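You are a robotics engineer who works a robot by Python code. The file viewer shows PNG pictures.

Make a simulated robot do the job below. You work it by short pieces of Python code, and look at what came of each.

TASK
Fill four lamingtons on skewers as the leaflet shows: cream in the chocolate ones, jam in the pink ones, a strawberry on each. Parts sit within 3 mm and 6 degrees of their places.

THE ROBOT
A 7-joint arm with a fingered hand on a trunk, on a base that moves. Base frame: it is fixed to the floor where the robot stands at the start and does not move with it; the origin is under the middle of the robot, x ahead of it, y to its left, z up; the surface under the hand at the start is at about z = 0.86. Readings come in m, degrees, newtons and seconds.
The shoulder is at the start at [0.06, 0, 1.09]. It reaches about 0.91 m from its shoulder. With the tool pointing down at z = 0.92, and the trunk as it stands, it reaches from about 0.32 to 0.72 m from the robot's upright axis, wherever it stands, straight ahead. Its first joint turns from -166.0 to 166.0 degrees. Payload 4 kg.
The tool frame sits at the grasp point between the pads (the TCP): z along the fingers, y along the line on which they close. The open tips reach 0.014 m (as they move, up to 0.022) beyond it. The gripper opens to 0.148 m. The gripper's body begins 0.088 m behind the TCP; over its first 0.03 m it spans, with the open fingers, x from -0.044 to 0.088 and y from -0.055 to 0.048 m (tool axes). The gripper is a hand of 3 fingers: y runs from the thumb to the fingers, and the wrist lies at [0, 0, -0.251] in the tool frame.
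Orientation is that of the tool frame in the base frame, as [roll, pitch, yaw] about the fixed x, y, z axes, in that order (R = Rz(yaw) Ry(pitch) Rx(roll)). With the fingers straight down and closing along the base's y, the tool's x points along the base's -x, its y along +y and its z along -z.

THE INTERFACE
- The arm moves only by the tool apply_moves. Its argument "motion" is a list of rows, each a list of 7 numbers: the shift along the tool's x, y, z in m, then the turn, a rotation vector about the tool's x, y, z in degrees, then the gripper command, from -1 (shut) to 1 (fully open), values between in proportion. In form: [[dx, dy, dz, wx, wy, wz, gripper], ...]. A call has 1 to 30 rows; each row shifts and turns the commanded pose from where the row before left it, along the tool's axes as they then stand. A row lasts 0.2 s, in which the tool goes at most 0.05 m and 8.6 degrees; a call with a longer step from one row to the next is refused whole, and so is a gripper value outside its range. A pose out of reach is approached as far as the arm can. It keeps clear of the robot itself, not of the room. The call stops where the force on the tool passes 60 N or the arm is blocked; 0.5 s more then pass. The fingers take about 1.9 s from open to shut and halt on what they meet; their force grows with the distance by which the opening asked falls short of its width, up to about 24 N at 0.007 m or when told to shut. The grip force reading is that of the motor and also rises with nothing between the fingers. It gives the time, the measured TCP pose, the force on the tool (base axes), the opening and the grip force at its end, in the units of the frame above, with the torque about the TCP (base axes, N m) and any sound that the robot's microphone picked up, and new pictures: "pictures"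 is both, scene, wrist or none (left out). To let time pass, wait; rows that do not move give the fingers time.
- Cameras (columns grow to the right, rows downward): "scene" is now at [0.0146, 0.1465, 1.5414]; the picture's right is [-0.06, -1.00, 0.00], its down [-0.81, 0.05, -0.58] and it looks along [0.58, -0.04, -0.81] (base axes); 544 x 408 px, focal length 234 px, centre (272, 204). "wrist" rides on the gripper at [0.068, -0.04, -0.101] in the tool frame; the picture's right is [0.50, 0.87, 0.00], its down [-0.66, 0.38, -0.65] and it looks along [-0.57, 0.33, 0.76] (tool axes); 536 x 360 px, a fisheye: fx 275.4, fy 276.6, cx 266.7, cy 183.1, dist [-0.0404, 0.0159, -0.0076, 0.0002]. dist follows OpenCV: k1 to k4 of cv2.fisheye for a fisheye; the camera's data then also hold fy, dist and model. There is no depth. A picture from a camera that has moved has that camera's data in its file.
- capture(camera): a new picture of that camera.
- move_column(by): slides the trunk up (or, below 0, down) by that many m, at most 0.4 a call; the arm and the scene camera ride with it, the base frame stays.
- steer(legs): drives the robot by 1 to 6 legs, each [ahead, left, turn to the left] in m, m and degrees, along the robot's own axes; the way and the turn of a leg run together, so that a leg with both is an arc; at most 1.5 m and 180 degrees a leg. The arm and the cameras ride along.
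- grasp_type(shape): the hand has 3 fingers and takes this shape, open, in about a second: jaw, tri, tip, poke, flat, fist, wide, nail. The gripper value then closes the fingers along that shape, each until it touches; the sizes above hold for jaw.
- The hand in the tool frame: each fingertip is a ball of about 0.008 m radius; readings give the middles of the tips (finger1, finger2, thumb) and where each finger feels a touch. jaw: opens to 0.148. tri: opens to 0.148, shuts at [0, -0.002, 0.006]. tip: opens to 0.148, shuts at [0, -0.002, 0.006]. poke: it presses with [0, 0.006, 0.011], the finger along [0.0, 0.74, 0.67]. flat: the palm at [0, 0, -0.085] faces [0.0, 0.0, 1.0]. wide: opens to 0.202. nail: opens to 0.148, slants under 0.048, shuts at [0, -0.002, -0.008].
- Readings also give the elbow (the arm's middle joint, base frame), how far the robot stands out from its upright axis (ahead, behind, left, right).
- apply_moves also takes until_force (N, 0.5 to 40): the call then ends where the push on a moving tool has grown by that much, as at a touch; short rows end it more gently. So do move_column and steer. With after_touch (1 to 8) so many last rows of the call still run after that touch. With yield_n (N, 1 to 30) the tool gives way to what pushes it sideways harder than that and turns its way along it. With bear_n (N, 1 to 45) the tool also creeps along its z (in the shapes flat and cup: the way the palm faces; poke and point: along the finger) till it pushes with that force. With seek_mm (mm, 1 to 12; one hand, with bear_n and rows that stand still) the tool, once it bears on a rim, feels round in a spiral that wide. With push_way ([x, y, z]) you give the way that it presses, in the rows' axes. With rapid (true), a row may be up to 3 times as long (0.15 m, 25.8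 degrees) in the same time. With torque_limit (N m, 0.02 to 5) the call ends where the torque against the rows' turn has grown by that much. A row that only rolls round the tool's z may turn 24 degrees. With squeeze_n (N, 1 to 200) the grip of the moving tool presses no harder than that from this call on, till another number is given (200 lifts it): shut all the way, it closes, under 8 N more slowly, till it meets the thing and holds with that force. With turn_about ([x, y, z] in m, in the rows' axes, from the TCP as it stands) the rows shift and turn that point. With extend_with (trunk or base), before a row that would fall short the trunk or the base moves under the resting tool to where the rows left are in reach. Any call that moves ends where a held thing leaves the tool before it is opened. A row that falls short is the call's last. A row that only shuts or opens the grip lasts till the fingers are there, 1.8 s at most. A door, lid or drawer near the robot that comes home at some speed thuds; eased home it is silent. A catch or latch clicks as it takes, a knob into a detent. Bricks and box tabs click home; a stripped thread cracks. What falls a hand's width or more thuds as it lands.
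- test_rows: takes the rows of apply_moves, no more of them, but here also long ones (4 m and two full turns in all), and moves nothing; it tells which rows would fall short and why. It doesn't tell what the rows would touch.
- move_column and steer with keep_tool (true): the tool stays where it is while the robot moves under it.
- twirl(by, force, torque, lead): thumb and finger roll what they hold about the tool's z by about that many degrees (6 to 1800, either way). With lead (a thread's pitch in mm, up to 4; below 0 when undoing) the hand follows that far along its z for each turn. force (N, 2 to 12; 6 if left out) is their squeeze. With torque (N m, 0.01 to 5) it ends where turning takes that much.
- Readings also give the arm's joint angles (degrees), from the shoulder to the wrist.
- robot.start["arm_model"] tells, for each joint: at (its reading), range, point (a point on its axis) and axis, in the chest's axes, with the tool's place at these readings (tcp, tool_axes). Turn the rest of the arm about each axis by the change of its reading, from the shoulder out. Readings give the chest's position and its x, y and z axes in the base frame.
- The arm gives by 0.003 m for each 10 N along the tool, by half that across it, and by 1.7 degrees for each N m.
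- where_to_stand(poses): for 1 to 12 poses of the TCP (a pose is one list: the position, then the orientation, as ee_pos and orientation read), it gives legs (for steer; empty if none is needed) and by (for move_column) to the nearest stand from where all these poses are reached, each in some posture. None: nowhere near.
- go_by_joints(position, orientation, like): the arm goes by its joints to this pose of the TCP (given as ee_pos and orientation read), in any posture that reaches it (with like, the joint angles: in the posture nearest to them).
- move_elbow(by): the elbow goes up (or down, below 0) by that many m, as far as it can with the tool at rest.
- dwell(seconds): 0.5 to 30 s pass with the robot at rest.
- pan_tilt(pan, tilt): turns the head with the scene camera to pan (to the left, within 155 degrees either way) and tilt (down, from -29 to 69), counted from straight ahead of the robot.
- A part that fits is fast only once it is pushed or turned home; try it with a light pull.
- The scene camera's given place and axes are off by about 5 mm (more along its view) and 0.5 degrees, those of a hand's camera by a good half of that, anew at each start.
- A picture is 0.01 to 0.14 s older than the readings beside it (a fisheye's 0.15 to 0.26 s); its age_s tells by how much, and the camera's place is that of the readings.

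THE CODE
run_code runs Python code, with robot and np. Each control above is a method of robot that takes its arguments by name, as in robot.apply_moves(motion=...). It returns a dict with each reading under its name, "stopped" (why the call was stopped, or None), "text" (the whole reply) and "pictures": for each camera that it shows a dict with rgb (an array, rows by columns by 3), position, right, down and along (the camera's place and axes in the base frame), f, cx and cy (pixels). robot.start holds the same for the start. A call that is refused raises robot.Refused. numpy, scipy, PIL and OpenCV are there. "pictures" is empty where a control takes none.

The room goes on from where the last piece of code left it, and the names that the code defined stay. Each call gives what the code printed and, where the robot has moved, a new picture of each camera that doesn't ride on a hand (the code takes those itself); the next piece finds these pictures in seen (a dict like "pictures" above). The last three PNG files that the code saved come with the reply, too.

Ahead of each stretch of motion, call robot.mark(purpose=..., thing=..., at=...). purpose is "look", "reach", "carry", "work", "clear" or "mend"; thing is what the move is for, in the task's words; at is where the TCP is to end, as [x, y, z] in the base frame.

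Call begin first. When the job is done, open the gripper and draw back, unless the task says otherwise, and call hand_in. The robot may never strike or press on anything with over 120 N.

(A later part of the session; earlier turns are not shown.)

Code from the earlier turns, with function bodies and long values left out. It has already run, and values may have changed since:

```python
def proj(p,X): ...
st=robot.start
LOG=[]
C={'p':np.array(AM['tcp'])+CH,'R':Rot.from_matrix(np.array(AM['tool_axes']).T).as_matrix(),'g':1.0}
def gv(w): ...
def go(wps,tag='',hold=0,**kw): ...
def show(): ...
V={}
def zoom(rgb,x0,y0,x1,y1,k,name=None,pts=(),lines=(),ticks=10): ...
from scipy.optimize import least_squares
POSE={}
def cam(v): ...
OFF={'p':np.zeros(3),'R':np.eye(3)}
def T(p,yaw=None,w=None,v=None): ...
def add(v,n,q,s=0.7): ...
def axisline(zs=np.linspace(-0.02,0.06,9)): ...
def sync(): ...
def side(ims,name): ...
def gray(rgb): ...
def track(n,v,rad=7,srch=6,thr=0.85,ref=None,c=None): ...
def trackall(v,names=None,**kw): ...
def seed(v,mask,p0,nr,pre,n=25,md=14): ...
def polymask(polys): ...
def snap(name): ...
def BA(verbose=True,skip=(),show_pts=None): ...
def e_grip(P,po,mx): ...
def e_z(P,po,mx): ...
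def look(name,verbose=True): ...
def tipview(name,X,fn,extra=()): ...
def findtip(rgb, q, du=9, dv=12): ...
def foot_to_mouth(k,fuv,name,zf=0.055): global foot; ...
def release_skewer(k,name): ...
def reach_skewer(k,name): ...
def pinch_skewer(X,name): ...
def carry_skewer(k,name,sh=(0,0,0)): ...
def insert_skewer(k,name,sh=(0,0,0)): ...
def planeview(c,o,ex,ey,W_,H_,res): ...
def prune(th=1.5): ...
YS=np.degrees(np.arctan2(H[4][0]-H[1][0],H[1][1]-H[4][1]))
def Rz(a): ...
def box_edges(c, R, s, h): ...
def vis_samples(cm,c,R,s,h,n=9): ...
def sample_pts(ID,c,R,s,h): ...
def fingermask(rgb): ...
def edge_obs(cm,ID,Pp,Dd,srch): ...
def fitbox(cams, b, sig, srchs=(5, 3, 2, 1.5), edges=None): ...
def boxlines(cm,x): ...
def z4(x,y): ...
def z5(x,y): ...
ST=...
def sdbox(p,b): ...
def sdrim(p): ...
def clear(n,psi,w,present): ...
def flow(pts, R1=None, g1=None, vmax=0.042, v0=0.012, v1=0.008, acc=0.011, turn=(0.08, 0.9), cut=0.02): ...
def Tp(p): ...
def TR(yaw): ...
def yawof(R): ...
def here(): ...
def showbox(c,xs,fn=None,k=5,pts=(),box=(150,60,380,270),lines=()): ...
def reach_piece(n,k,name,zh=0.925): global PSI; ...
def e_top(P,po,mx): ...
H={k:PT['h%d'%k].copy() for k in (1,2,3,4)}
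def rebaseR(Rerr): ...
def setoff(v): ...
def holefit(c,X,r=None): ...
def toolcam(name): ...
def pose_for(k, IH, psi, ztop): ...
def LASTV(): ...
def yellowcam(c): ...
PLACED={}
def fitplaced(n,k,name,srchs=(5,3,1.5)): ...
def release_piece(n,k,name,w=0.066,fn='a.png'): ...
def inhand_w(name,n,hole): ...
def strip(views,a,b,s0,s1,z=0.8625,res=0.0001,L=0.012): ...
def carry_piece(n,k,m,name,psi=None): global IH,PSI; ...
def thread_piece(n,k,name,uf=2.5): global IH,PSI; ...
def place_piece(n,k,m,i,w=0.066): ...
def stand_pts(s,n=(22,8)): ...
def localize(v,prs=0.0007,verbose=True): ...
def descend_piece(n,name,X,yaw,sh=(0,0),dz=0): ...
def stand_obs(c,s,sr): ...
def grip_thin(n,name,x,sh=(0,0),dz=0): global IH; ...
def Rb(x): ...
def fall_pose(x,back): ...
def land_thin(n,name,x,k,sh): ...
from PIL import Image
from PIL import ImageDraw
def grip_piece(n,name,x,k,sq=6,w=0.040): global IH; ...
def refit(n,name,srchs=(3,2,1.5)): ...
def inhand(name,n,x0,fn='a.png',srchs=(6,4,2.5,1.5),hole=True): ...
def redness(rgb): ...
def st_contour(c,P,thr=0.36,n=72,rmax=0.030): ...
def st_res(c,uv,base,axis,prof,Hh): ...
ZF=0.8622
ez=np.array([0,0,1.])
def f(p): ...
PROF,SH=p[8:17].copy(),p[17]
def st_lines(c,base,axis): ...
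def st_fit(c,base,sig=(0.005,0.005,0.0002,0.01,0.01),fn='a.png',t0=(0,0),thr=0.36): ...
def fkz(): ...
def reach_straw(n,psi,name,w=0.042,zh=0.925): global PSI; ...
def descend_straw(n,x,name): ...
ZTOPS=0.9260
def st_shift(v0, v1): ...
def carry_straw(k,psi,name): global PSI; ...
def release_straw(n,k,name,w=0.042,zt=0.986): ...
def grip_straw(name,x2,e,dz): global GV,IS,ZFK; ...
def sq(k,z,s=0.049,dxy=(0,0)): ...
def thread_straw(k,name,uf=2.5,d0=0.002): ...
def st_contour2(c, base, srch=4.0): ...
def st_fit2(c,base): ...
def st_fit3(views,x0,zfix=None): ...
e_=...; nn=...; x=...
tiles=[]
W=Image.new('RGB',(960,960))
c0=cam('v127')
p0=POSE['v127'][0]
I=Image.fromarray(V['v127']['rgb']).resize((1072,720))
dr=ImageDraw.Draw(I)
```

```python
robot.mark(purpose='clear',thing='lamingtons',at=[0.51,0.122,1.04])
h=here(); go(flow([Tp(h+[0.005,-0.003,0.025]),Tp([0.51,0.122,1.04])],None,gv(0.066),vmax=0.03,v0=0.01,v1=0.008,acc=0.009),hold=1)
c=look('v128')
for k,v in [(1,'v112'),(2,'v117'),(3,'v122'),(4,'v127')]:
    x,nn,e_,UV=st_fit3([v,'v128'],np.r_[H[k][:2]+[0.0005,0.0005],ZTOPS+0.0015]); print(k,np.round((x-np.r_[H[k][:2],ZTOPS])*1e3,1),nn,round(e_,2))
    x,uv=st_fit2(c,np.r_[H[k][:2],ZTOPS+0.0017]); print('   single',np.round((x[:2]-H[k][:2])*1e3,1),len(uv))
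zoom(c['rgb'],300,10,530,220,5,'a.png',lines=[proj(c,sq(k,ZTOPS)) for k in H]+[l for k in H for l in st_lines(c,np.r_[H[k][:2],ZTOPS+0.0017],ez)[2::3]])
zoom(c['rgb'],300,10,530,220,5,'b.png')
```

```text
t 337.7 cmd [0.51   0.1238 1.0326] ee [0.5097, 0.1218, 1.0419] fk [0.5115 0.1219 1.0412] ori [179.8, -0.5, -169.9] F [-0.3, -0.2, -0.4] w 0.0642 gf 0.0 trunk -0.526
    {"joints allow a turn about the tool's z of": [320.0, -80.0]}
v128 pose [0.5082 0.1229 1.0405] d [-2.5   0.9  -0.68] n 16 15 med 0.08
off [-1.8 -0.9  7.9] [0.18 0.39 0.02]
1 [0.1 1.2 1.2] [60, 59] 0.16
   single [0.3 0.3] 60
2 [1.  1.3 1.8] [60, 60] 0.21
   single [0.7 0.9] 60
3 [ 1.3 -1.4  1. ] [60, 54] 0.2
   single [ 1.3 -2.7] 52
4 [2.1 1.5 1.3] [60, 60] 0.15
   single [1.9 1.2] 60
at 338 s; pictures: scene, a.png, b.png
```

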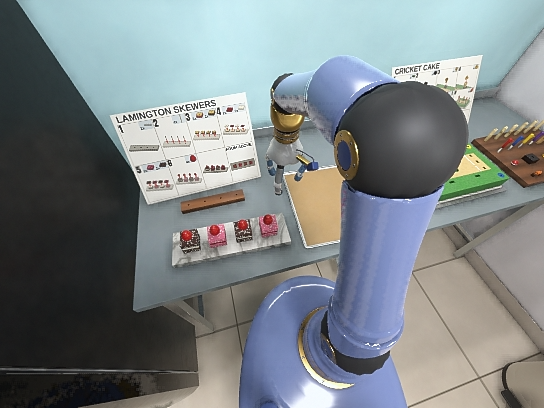

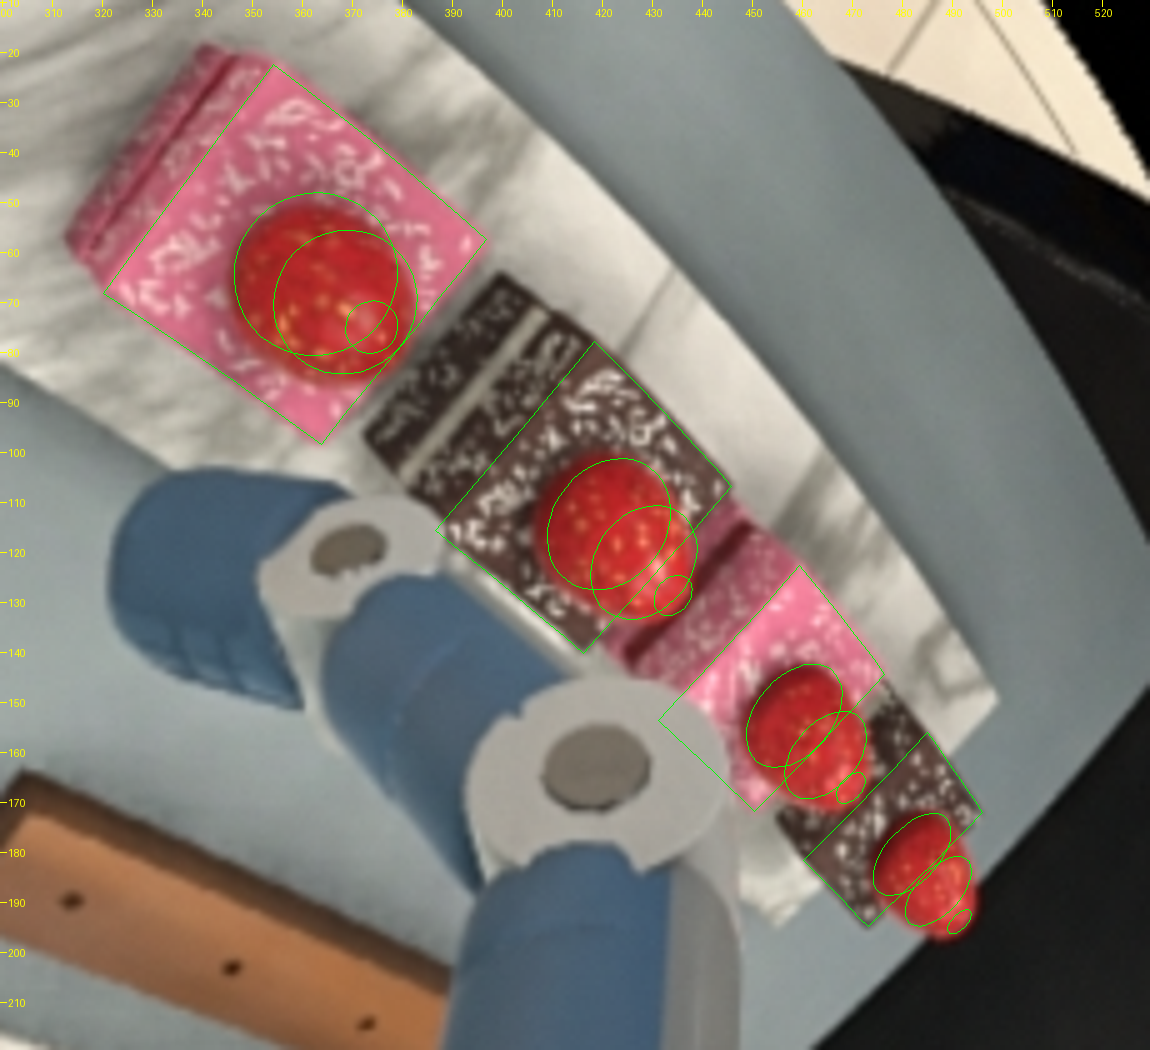

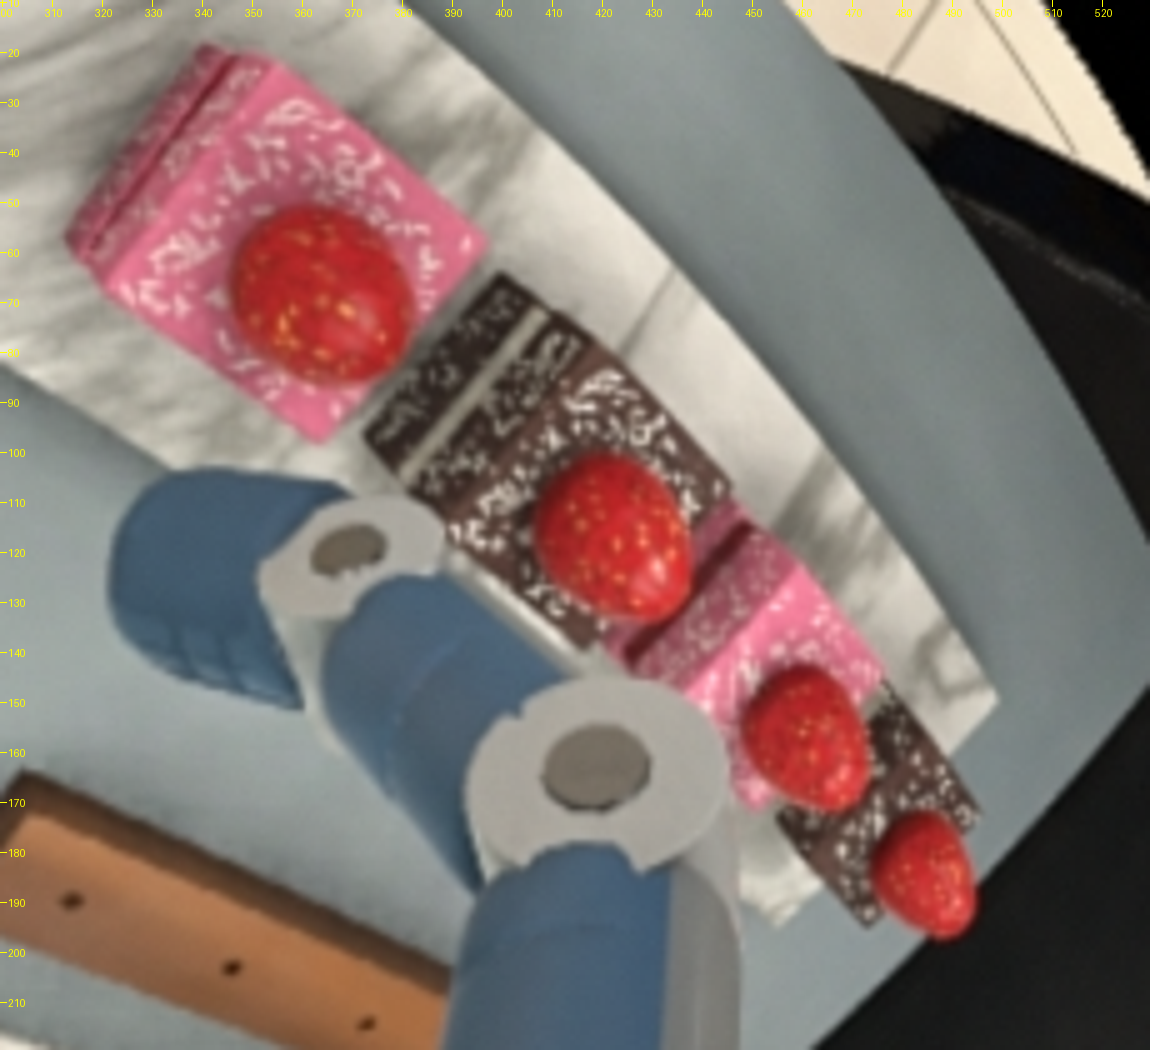

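```python
robot.mark(purpose='mend',thing='strawberry',at=[H[4][0],H[4][1],0.9455])
OFF['p'][:2]=[-0.0002,-0.0017]; fkz(); t=np.r_[H[4][:2]+[0.0004,0.0002],0]
go(flow([Tp(t+[0.012,-0.008,1.012]),Tp(t+[0,0,0.998]),Tp(t+[0,0,0.980])],TR(10),gv(0.044),vmax=0.03,v0=0.01,v1=0.006,acc=0.009),hold=1)
c=look('v129'); x,uv=st_fit2(c,np.r_[H[4][:2]+[0.002,0.001],ZTOPS+0.0015]); print('strawberry',np.round((x[:2]-H[4][:2])*1e3,1),'hand',np.round((POSE['v129'][0][:2]-H[4][:2])*1e3,1))
zoom(c['rgb'],190,40,340,200,6,'a.png',pts=list(uv),lines=[proj(c,sq(4,ZTOPS)),axisline()])
```

```text
t 339.4 cmd [0.4383 0.1705 0.9719] ee [0.4383, 0.1681, 0.9813] fk [0.4391 0.1687 0.9815] ori [180.0, -0.3, -170.1] F [0.6, -0.8, 0.8] w 0.0435 gf 0.1 trunk -0.526
    {"joints allow a turn about the tool's z of": [260.0, -90.0]}
v129 pose [0.4386 0.1684 0.9823] d [0.06 0.09 1.24] n 12 20 med 0.09
off [ 0.2 -2.2 10.4] [0.   0.16 0.04]
strawberry [1.9 1. ] hand [ 0.8 -0.3]
at 339 s; pictures: scene, a.png
```

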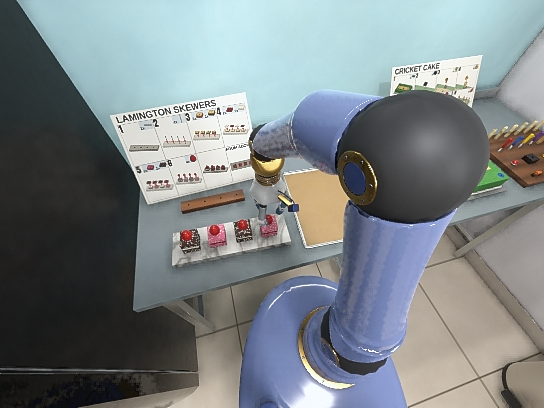

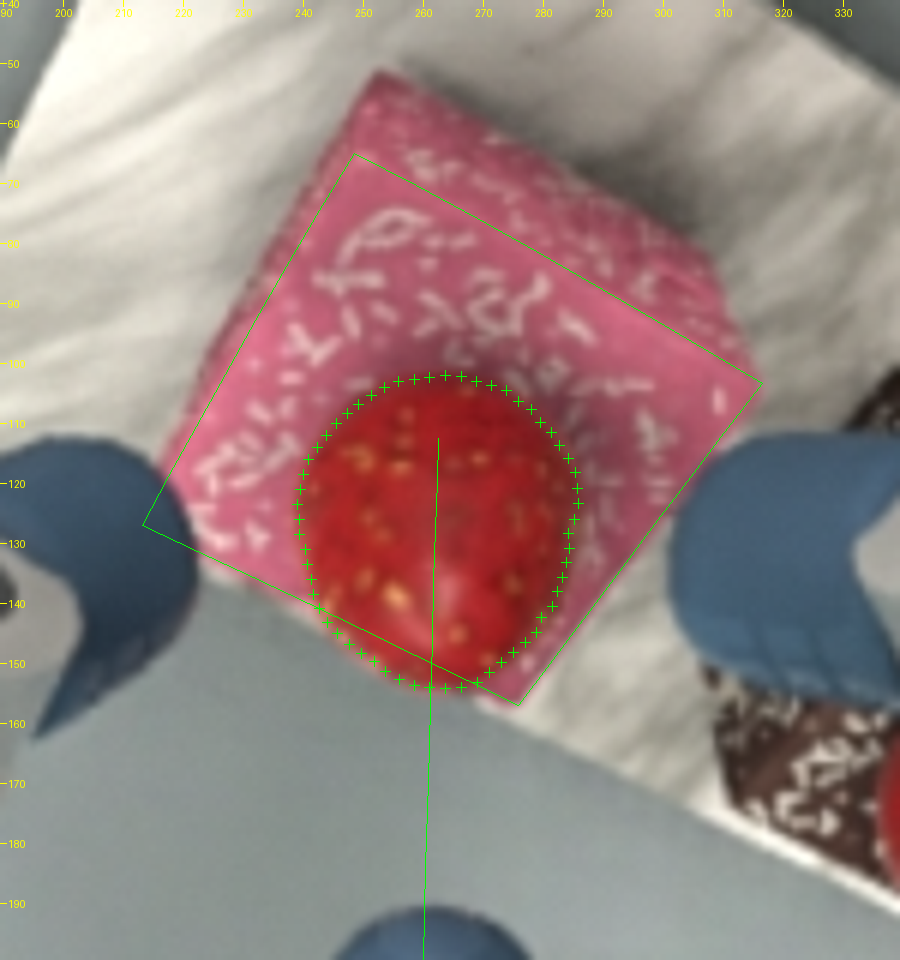

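```python
fkz(); t=np.r_[H[4][:2]+[-0.0002,0.0],0.9458]
go(flow([Tp(t)],None,None,vmax=0.015,v0=0.008,v1=0.004,acc=0.005)+[(Tp(t),None,gv(0.019))],hold=2,squeeze_n=4); print(st['text'])
c=look('v130'); x,uv=st_fit2(c,np.r_[H[4][:2]+[0.001,0.0005],ZTOPS+0.0015]); print('strawberry',np.round((x[:2]-H[4][:2])*1e3,1),len(uv),'hand',np.round((POSE['v130'][0][:2]-H[4][:2])*1e3,1))
print(st_shift('v126','v130'))
zoom(c['rgb'],190,70,340,230,6,'a.png',pts=list(uv),lines=[proj(c,sq(4,ZTOPS)),axisline()]+st_lines(c,np.r_[H[4][:2],ZTOPS+0.0015],ez)[2::3])
```

```text
t 341.6 cmd [0.4373 0.1708 0.9367] ee [0.4377, 0.1688, 0.9453] fk [0.4386 0.1691 0.9461] ori [179.9, -0.2, -170.1] F [-0.4, 0.2, -0.2] w 0.0258 gf 2.8 trunk -0.526
    {'mean force': [-0.12, 0.34, 0.24], 'touch': [[0.0125, 0.0078, 0.0045], [-0.0135, 0.0063, 0.0054], [-0.0021, -0.0138, 0.0047]], "joints allow a turn about the tool's z of": [310.0, -100.0]}
clock: 341.6
ee_pos: [0.4377, 0.1688, 0.9453]
orientation: [179.9, -0.2, -170.1]
ft_force: [-0.4, 0.2, -0.2]
mean force: [-0.12, 0.34, 0.24]
ft_torque: [0.0, -0.01, 0.0]
grip_width: 0.0258
gripper_force: 2.8
shape: jaw
fingertips: [[0.018, 0.0092, 0.0061], [-0.0178, 0.0096, 0.0061], [0.0002, -0.0196, 0.006]]
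touch: [[0.0125, 0.0078, 0.0045], [-0.0135, 0.0063, 0.0054], [-0.0021, -0.0138, 0.0047]]
joint angles: [-26.6, 12.9, -4.9, 124.8, 1.8, 42.5, -79.5]
elbow: [0.2106, 0.0819, 1.4098]
joints allow a turn about the tool's z of: [310.0, -100.0]
trunk travel left (down, up): [-0.526, 0.064]
robot x, y, heading: [0.0514, 0.0343, 0.1]
stands out: [0.444, 0.327, 0.328, 0.294]
chest position: [0.0491, 0.0355, 1.0916]
chest axes: [[1.0, 0.0, 0.0], [0.0, 1.0, -0.0001], [0.0, 0.0001, 1.0]]
head pan, tilt: [-3.4, 54.4]
v130 pose [0.4379 0.169  0.9458] d [-0.5  -0.18 -0.06] n 7 16 med 0.1
off [ 0.6 -1.8  9.1] [0.06 0.15 0.  ]
strawberry [0.5 1.9] 51 hand [0.1 0.3]
[[-2.11  0.74  0.86]
 [-0.65  0.51  0.9 ]]
at 342 s; pictures: scene, a.png
```

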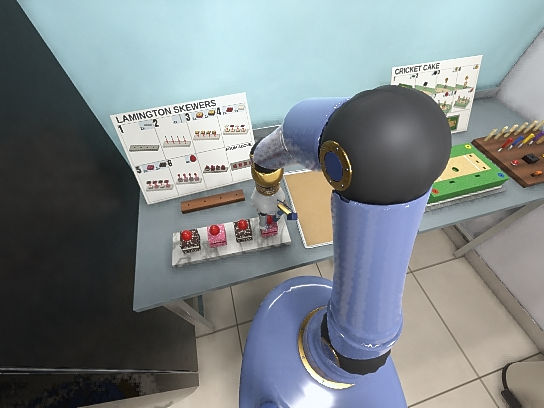

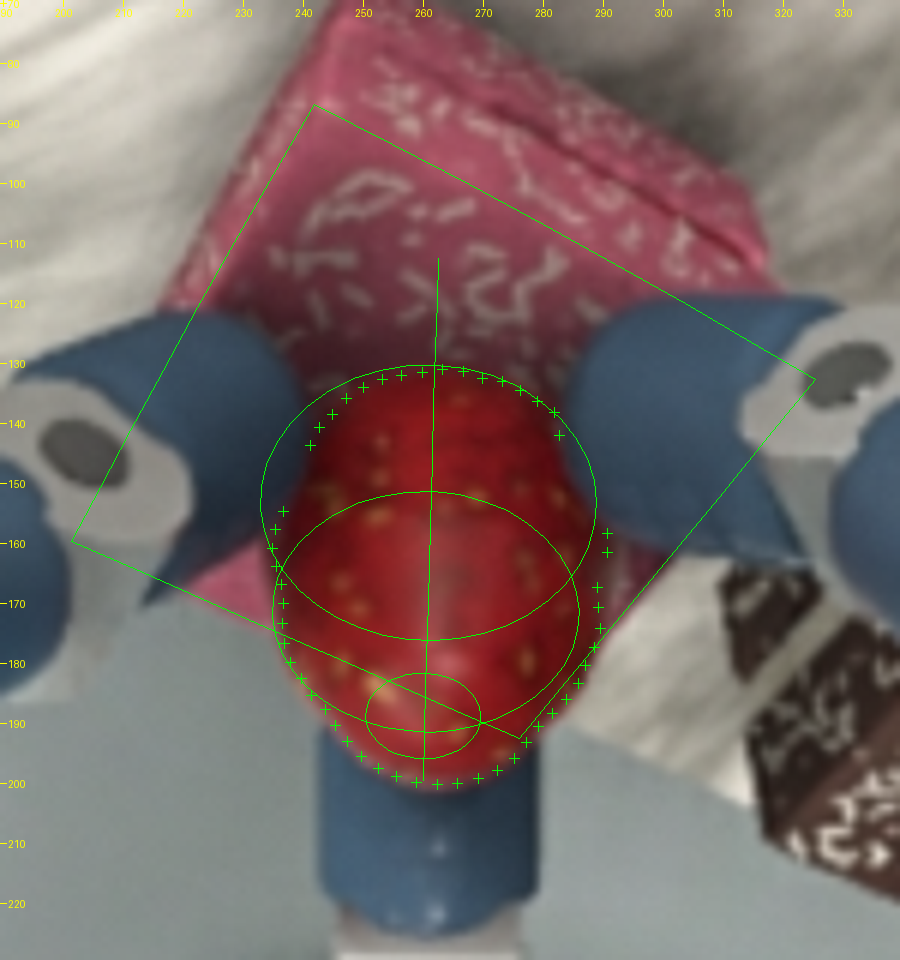

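```python
go([(C['p']+[-0.0004,-0.0014,0.0003],None,None)],hold=1); print(st['ft_force'])
c=look('v131'); x,uv=st_fit2(c,np.r_[H[4][:2]+[0.0003,0.0005],ZTOPS+0.0015]); print('strawberry',np.round((x[:2]-H[4][:2])*1e3,1),len(uv),'hand',np.round((POSE['v131'][0][:2]-H[4][:2])*1e3,1))
print(st_shift('v130','v131'))
zoom(c['rgb'],190,70,340,230,6,'a.png',pts=list(uv),lines=[proj(c,sq(4,ZTOPS)),axisline()]+st_lines(c,np.r_[H[4][:2],ZTOPS+0.0015],ez)[2::3])
```

```text
t 342.1 cmd [0.4369 0.1694 0.937 ] ee [0.4378, 0.1687, 0.9451] fk [0.4376 0.1666 0.9457] ori [179.9, -0.2, -170.1] F [-0.4, -0.8, -1.5] w 0.026 gf 3.3 trunk -0.526
    {'touch': [[0.0123, 0.0088, 0.0054], [-0.0136, 0.0065, 0.0052], [-0.0024, -0.0139, 0.0053]], "joints allow a turn about the tool's z of": [310.0, -100.0]}
[-0.4, -0.8, -1.5]
v131 pose [0.4364 0.168  0.9455] d [-0.97  0.27 -0.03] n 8 17 med 0.08
off [-0.5 -1.4  8.6] [0.05 0.17 0.  ]
strawberry [-0.9  1. ] 52 hand [-1.3 -0.7]
[[0.14 0.63 0.92]
 [0.2  0.6  0.96]]
at 342 s; pictures: scene, a.png
```

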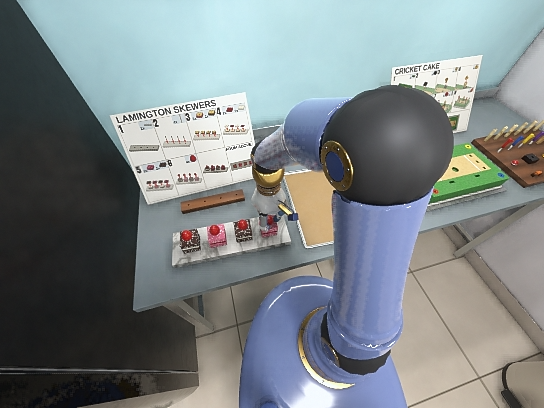

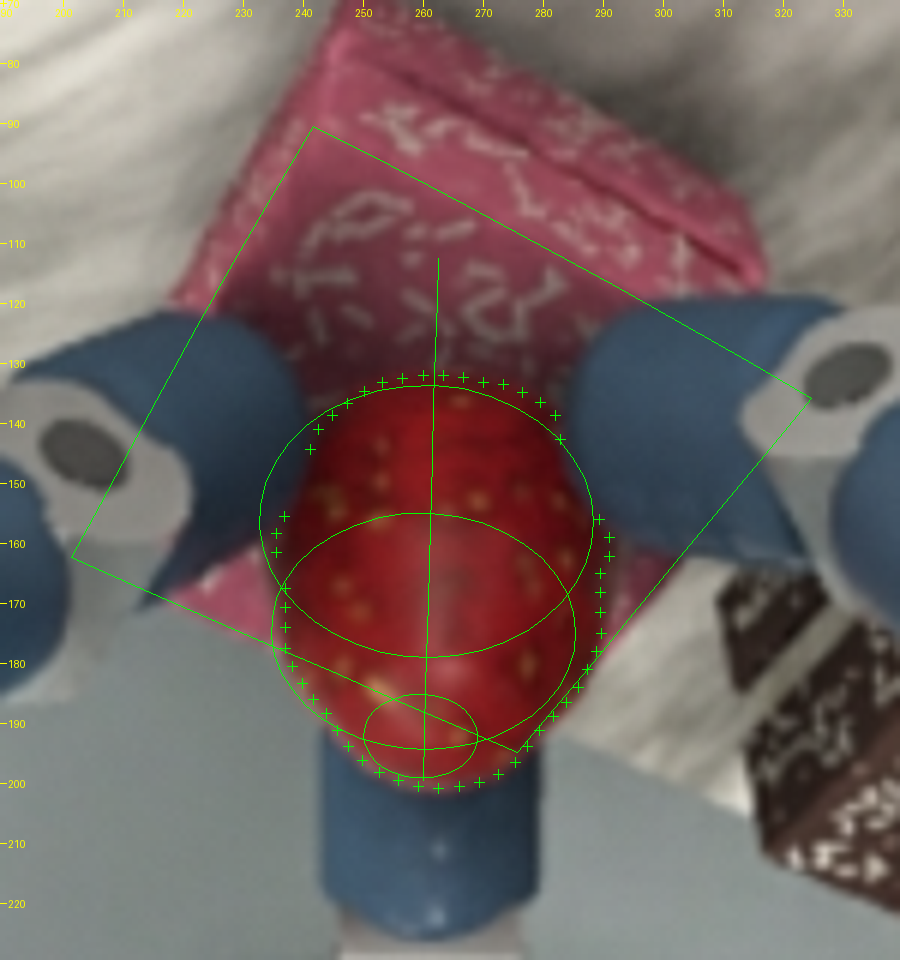

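```python
robot.mark(purpose='clear',thing='strawberry',at=[H[4][0],H[4][1],0.986])
p0=C['p'].copy(); top=np.array([p0[0],p0[1],0.986-OFF['p'][2]])
go([(p0,None,gv(0.044))]+flow([top],None,gv(0.044),vmax=0.025,v0=0.005,v1=0.012,acc=0.009))
c=look('v132'); x,uv=st_fit2(c,np.r_[H[4][:2],ZTOPS+0.0015]); print('strawberry',np.round((x[:2]-H[4][:2])*1e3,1),len(uv))
xb=fitplaced('ptB',4,'v132',srchs=(2.5,1.5))
zoom(c['rgb'],190,40,340,200,6,'a.png',pts=list(uv),lines=[proj(c,sq(4,ZTOPS))])
```

```text
t 344.3 cmd [0.4369 0.1694 0.9774] ee [0.4371, 0.1678, 0.9869] fk [0.4379 0.1672 0.9876] ori [179.9, 0.0, -170.0] F [-0.5, -1.1, 0.2] w 0.0437 gf 0.1 trunk -0.526
    {"joints allow a turn about the tool's z of": [260.0, -90.0]}
v132 pose [0.437  0.1673 0.9859] d [ 0.08  0.05 -1.65] n 12 20 med 0.1
off [ 0.1 -2.1  8.4] [ 0.09  0.06 -0.02]
strawberry [-0.5 -0.2] 60
PLACED ptB 4 err mm [0.1 0.1] z 0.9258 yaw err -0.5 side 49.9 54 0.43
at 344 s; pictures: scene, a.png
```

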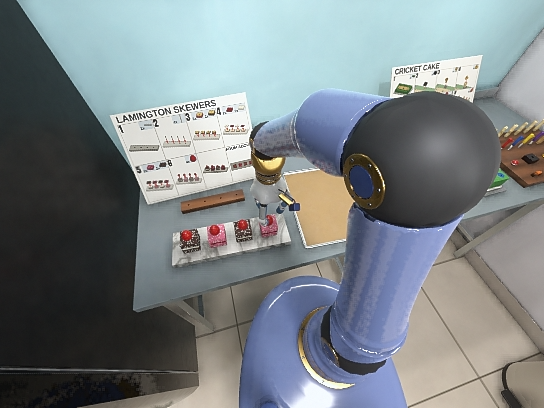

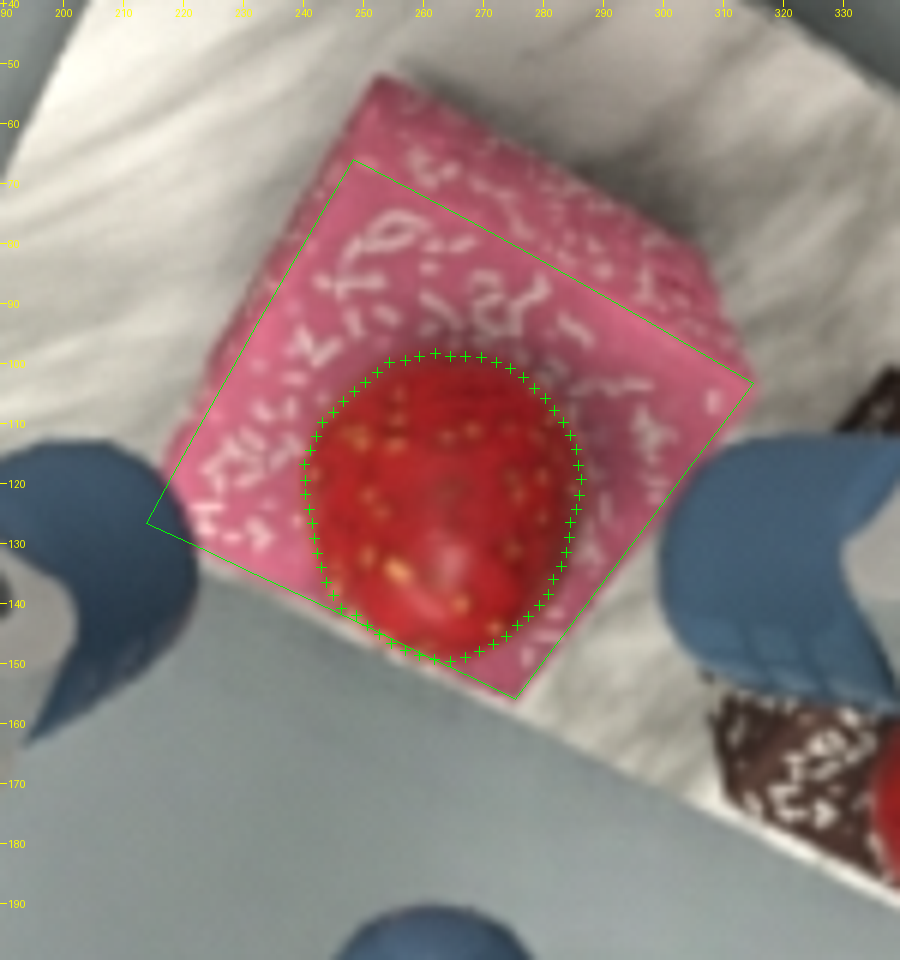

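```python
robot.mark(purpose='clear',thing='lamingtons',at=[0.535,0.14,1.07])
h=here(); wp=flow([Tp(h+[0.005,-0.002,0.03]),Tp([0.535,0.14,1.07])],None,None,vmax=0.03,v0=0.01,v1=0.008,acc=0.009); g0=C['g']
wp=[(p,R,g0+(1-g0)*min(1,i/(len(wp)-2)),s) for i,(p,R,g,s) in enumerate(wp)]
go(wp,hold=1); print(st['text'])
c=look('v133')
zoom(c['rgb'],290,0,536,220,4,'a.png')
r=robot.capture(camera='scene'); S=r['pictures']['scene']['rgb']
Image.fromarray(S).crop((105,85,325,285)).resize((1100,1000),Image.LANCZOS).save('b.png')
for k in H:
    x,uv=st_fit2(c,np.r_[H[k][:2],ZTOPS+0.0015]); print(k,None if x is None else np.round((x[:2]-H[k][:2])*1e3,1),len(uv))
print({n:(np.round((p[:2]-min(H.values(),key=lambda h_:np.linalg.norm(h_[:2]-p[:2]))[:2])*1e3,1).tolist(),round(p[3]-YS,1)) for n,p in PLACED.items() if n[:2]!='st'})
```

```text
t 346.6 cmd [0.5349 0.1421 1.0616] ee [0.5338, 0.1408, 1.0706] fk [0.535  0.1399 1.071 ] ori [179.8, -0.2, -170.0] F [0.0, -0.5, 0.1] w 0.1379 gf 0.2 trunk -0.526
    {"joints allow a turn about the tool's z of": [310.0, -90.0]}
clock: 346.6
ee_pos: [0.5338, 0.1408, 1.0706]
orientation: [179.8, -0.2, -170.0]
ft_force: [0.0, -0.5, 0.1]
ft_torque: [0.04, 0.02, -0.03]
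grip_width: 0.1379
gripper_force: 0.2
shape: jaw
fingertips: [[0.071, 0.0411, 0.0053], [-0.0702, 0.0405, 0.0066], [-0.0001, -0.08, 0.006]]
joint angles: [-19.8, 15.4, -7.2, 96.2, 2.1, 68.7, -87.9]
elbow: [0.2283, 0.0735, 1.4081]
joints allow a turn about the tool's z of: [310.0, -90.0]
trunk travel left (down, up): [-0.526, 0.064]
robot x, y, heading: [0.0514, 0.0343, 0.1]
stands out: [0.56, 0.327, 0.328, 0.294]
chest position: [0.0492, 0.0355, 1.0916]
chest axes: [[1.0, 0.0, -0.0001], [0.0, 1.0, -0.0001], [0.0001, 0.0001, 1.0]]
head pan, tilt: [-3.4, 54.4]
v133 pose [0.5342 0.1407 1.0712] d [-0.08  0.13  0.34] n 19 16 med 0.05
off [-0.7 -1.3  9.6] [ 0.07  0.17 -0.02]
1 [-0.1  1.2] 60
2 [0.7 1.4] 58
3 [ 1.6 -1.9] 30
4 [-0.4 -0.3] 60
{'cbA': ([-0.6, 0.8], np.float64(-0.4)), 'pbA': ([0.0, 0.6], np.float64(-0.3)), 'cbB': ([0.6, -0.1], np.float64(0.0)), 'pbB': ([1.3, 1.4], np.float64(-0.0)), 'jamA': ([-0.1, -1.1], np.float64(1.3)), 'whA': ([1.3, 0.3], np.float64(-0.0)), 'jamB': ([0.7, -1.4], np.float64(-1.7)), 'whB': ([-1.7, -1.1], np.float64(0.4)), 'ctB': ([-1.1, -0.1], np.float64(0.8)), 'ptA': ([0.1, -0.1], np.float64(0.1)), 'ctA': ([0.0, -0.3], np.float64(-0.4)), 'ptB': ([0.1, 0.1], np.float64(-0.5))}
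at 347 s; pictures: scene, a.png, b.png
```

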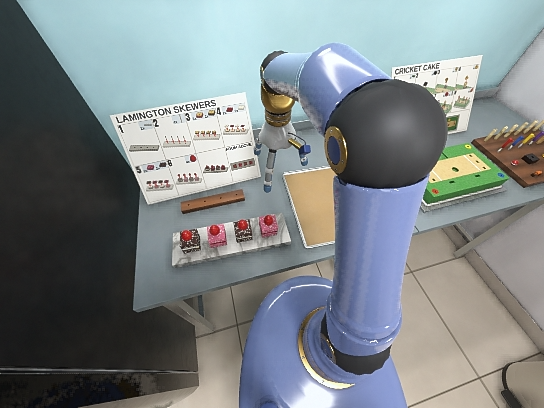

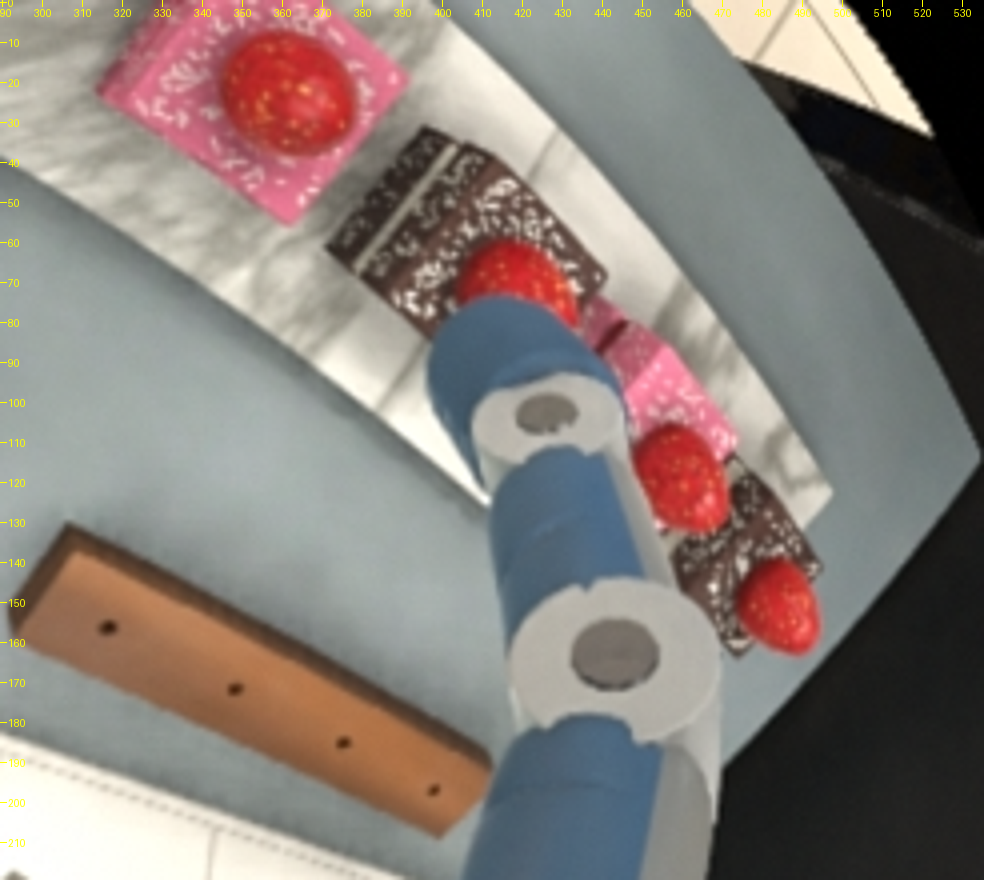

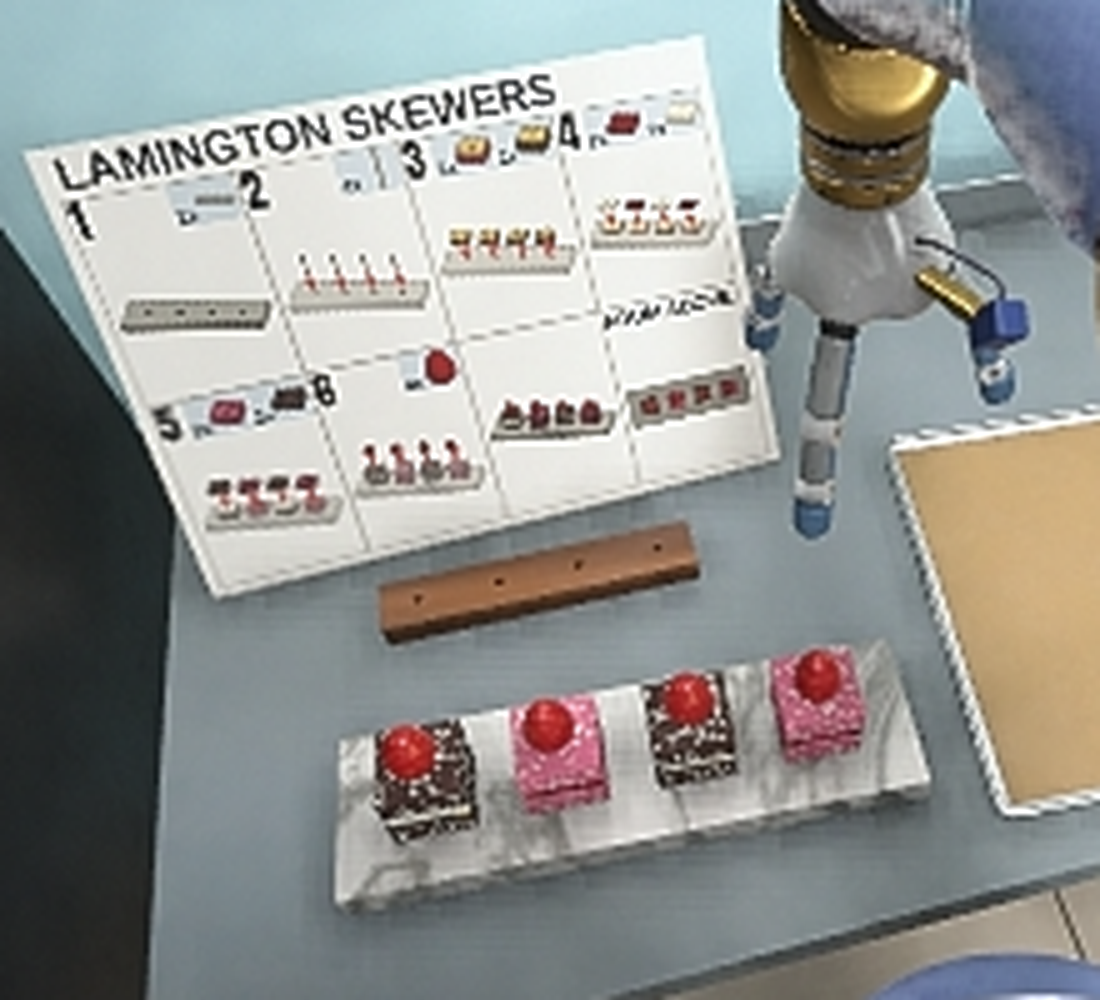

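```python
for k,vs in [(1,['v112','v125','v128','v133']),(2,['v117','v122','v128','v133']),(3,['v122','v127','v128','v129','v132','v133']),(4,['v132','v133'])]:
    x,nn,e_,UV=st_fit3(vs,np.r_[H[k][:2],ZTOPS+0.0015]); d=(x[:2]-H[k][:2])*1e3; print(k,np.round(d,1),'|d| %.1f'%np.linalg.norm(d),'z',round(x[2],4),nn,round(e_,2))
```

```text
1 [0.  1.1] |d| 1.1 z 0.9274 [60, 60, 59, 60] 0.16
2 [0.8 1.3] |d| 1.5 z 0.9277 [60, 29, 60, 58] 0.21
3 [ 1.2 -1.3] |d| 1.8 z 0.9271 [60, 27, 54, 33, 33, 30] 0.16
4 [-0.3  0.1] |d| 0.3 z 0.9268 [60, 59] 0.17
at 347 s; pictures: none, as the robot has not moved
```

Request:
hand_in()

```text
Handed in.
```

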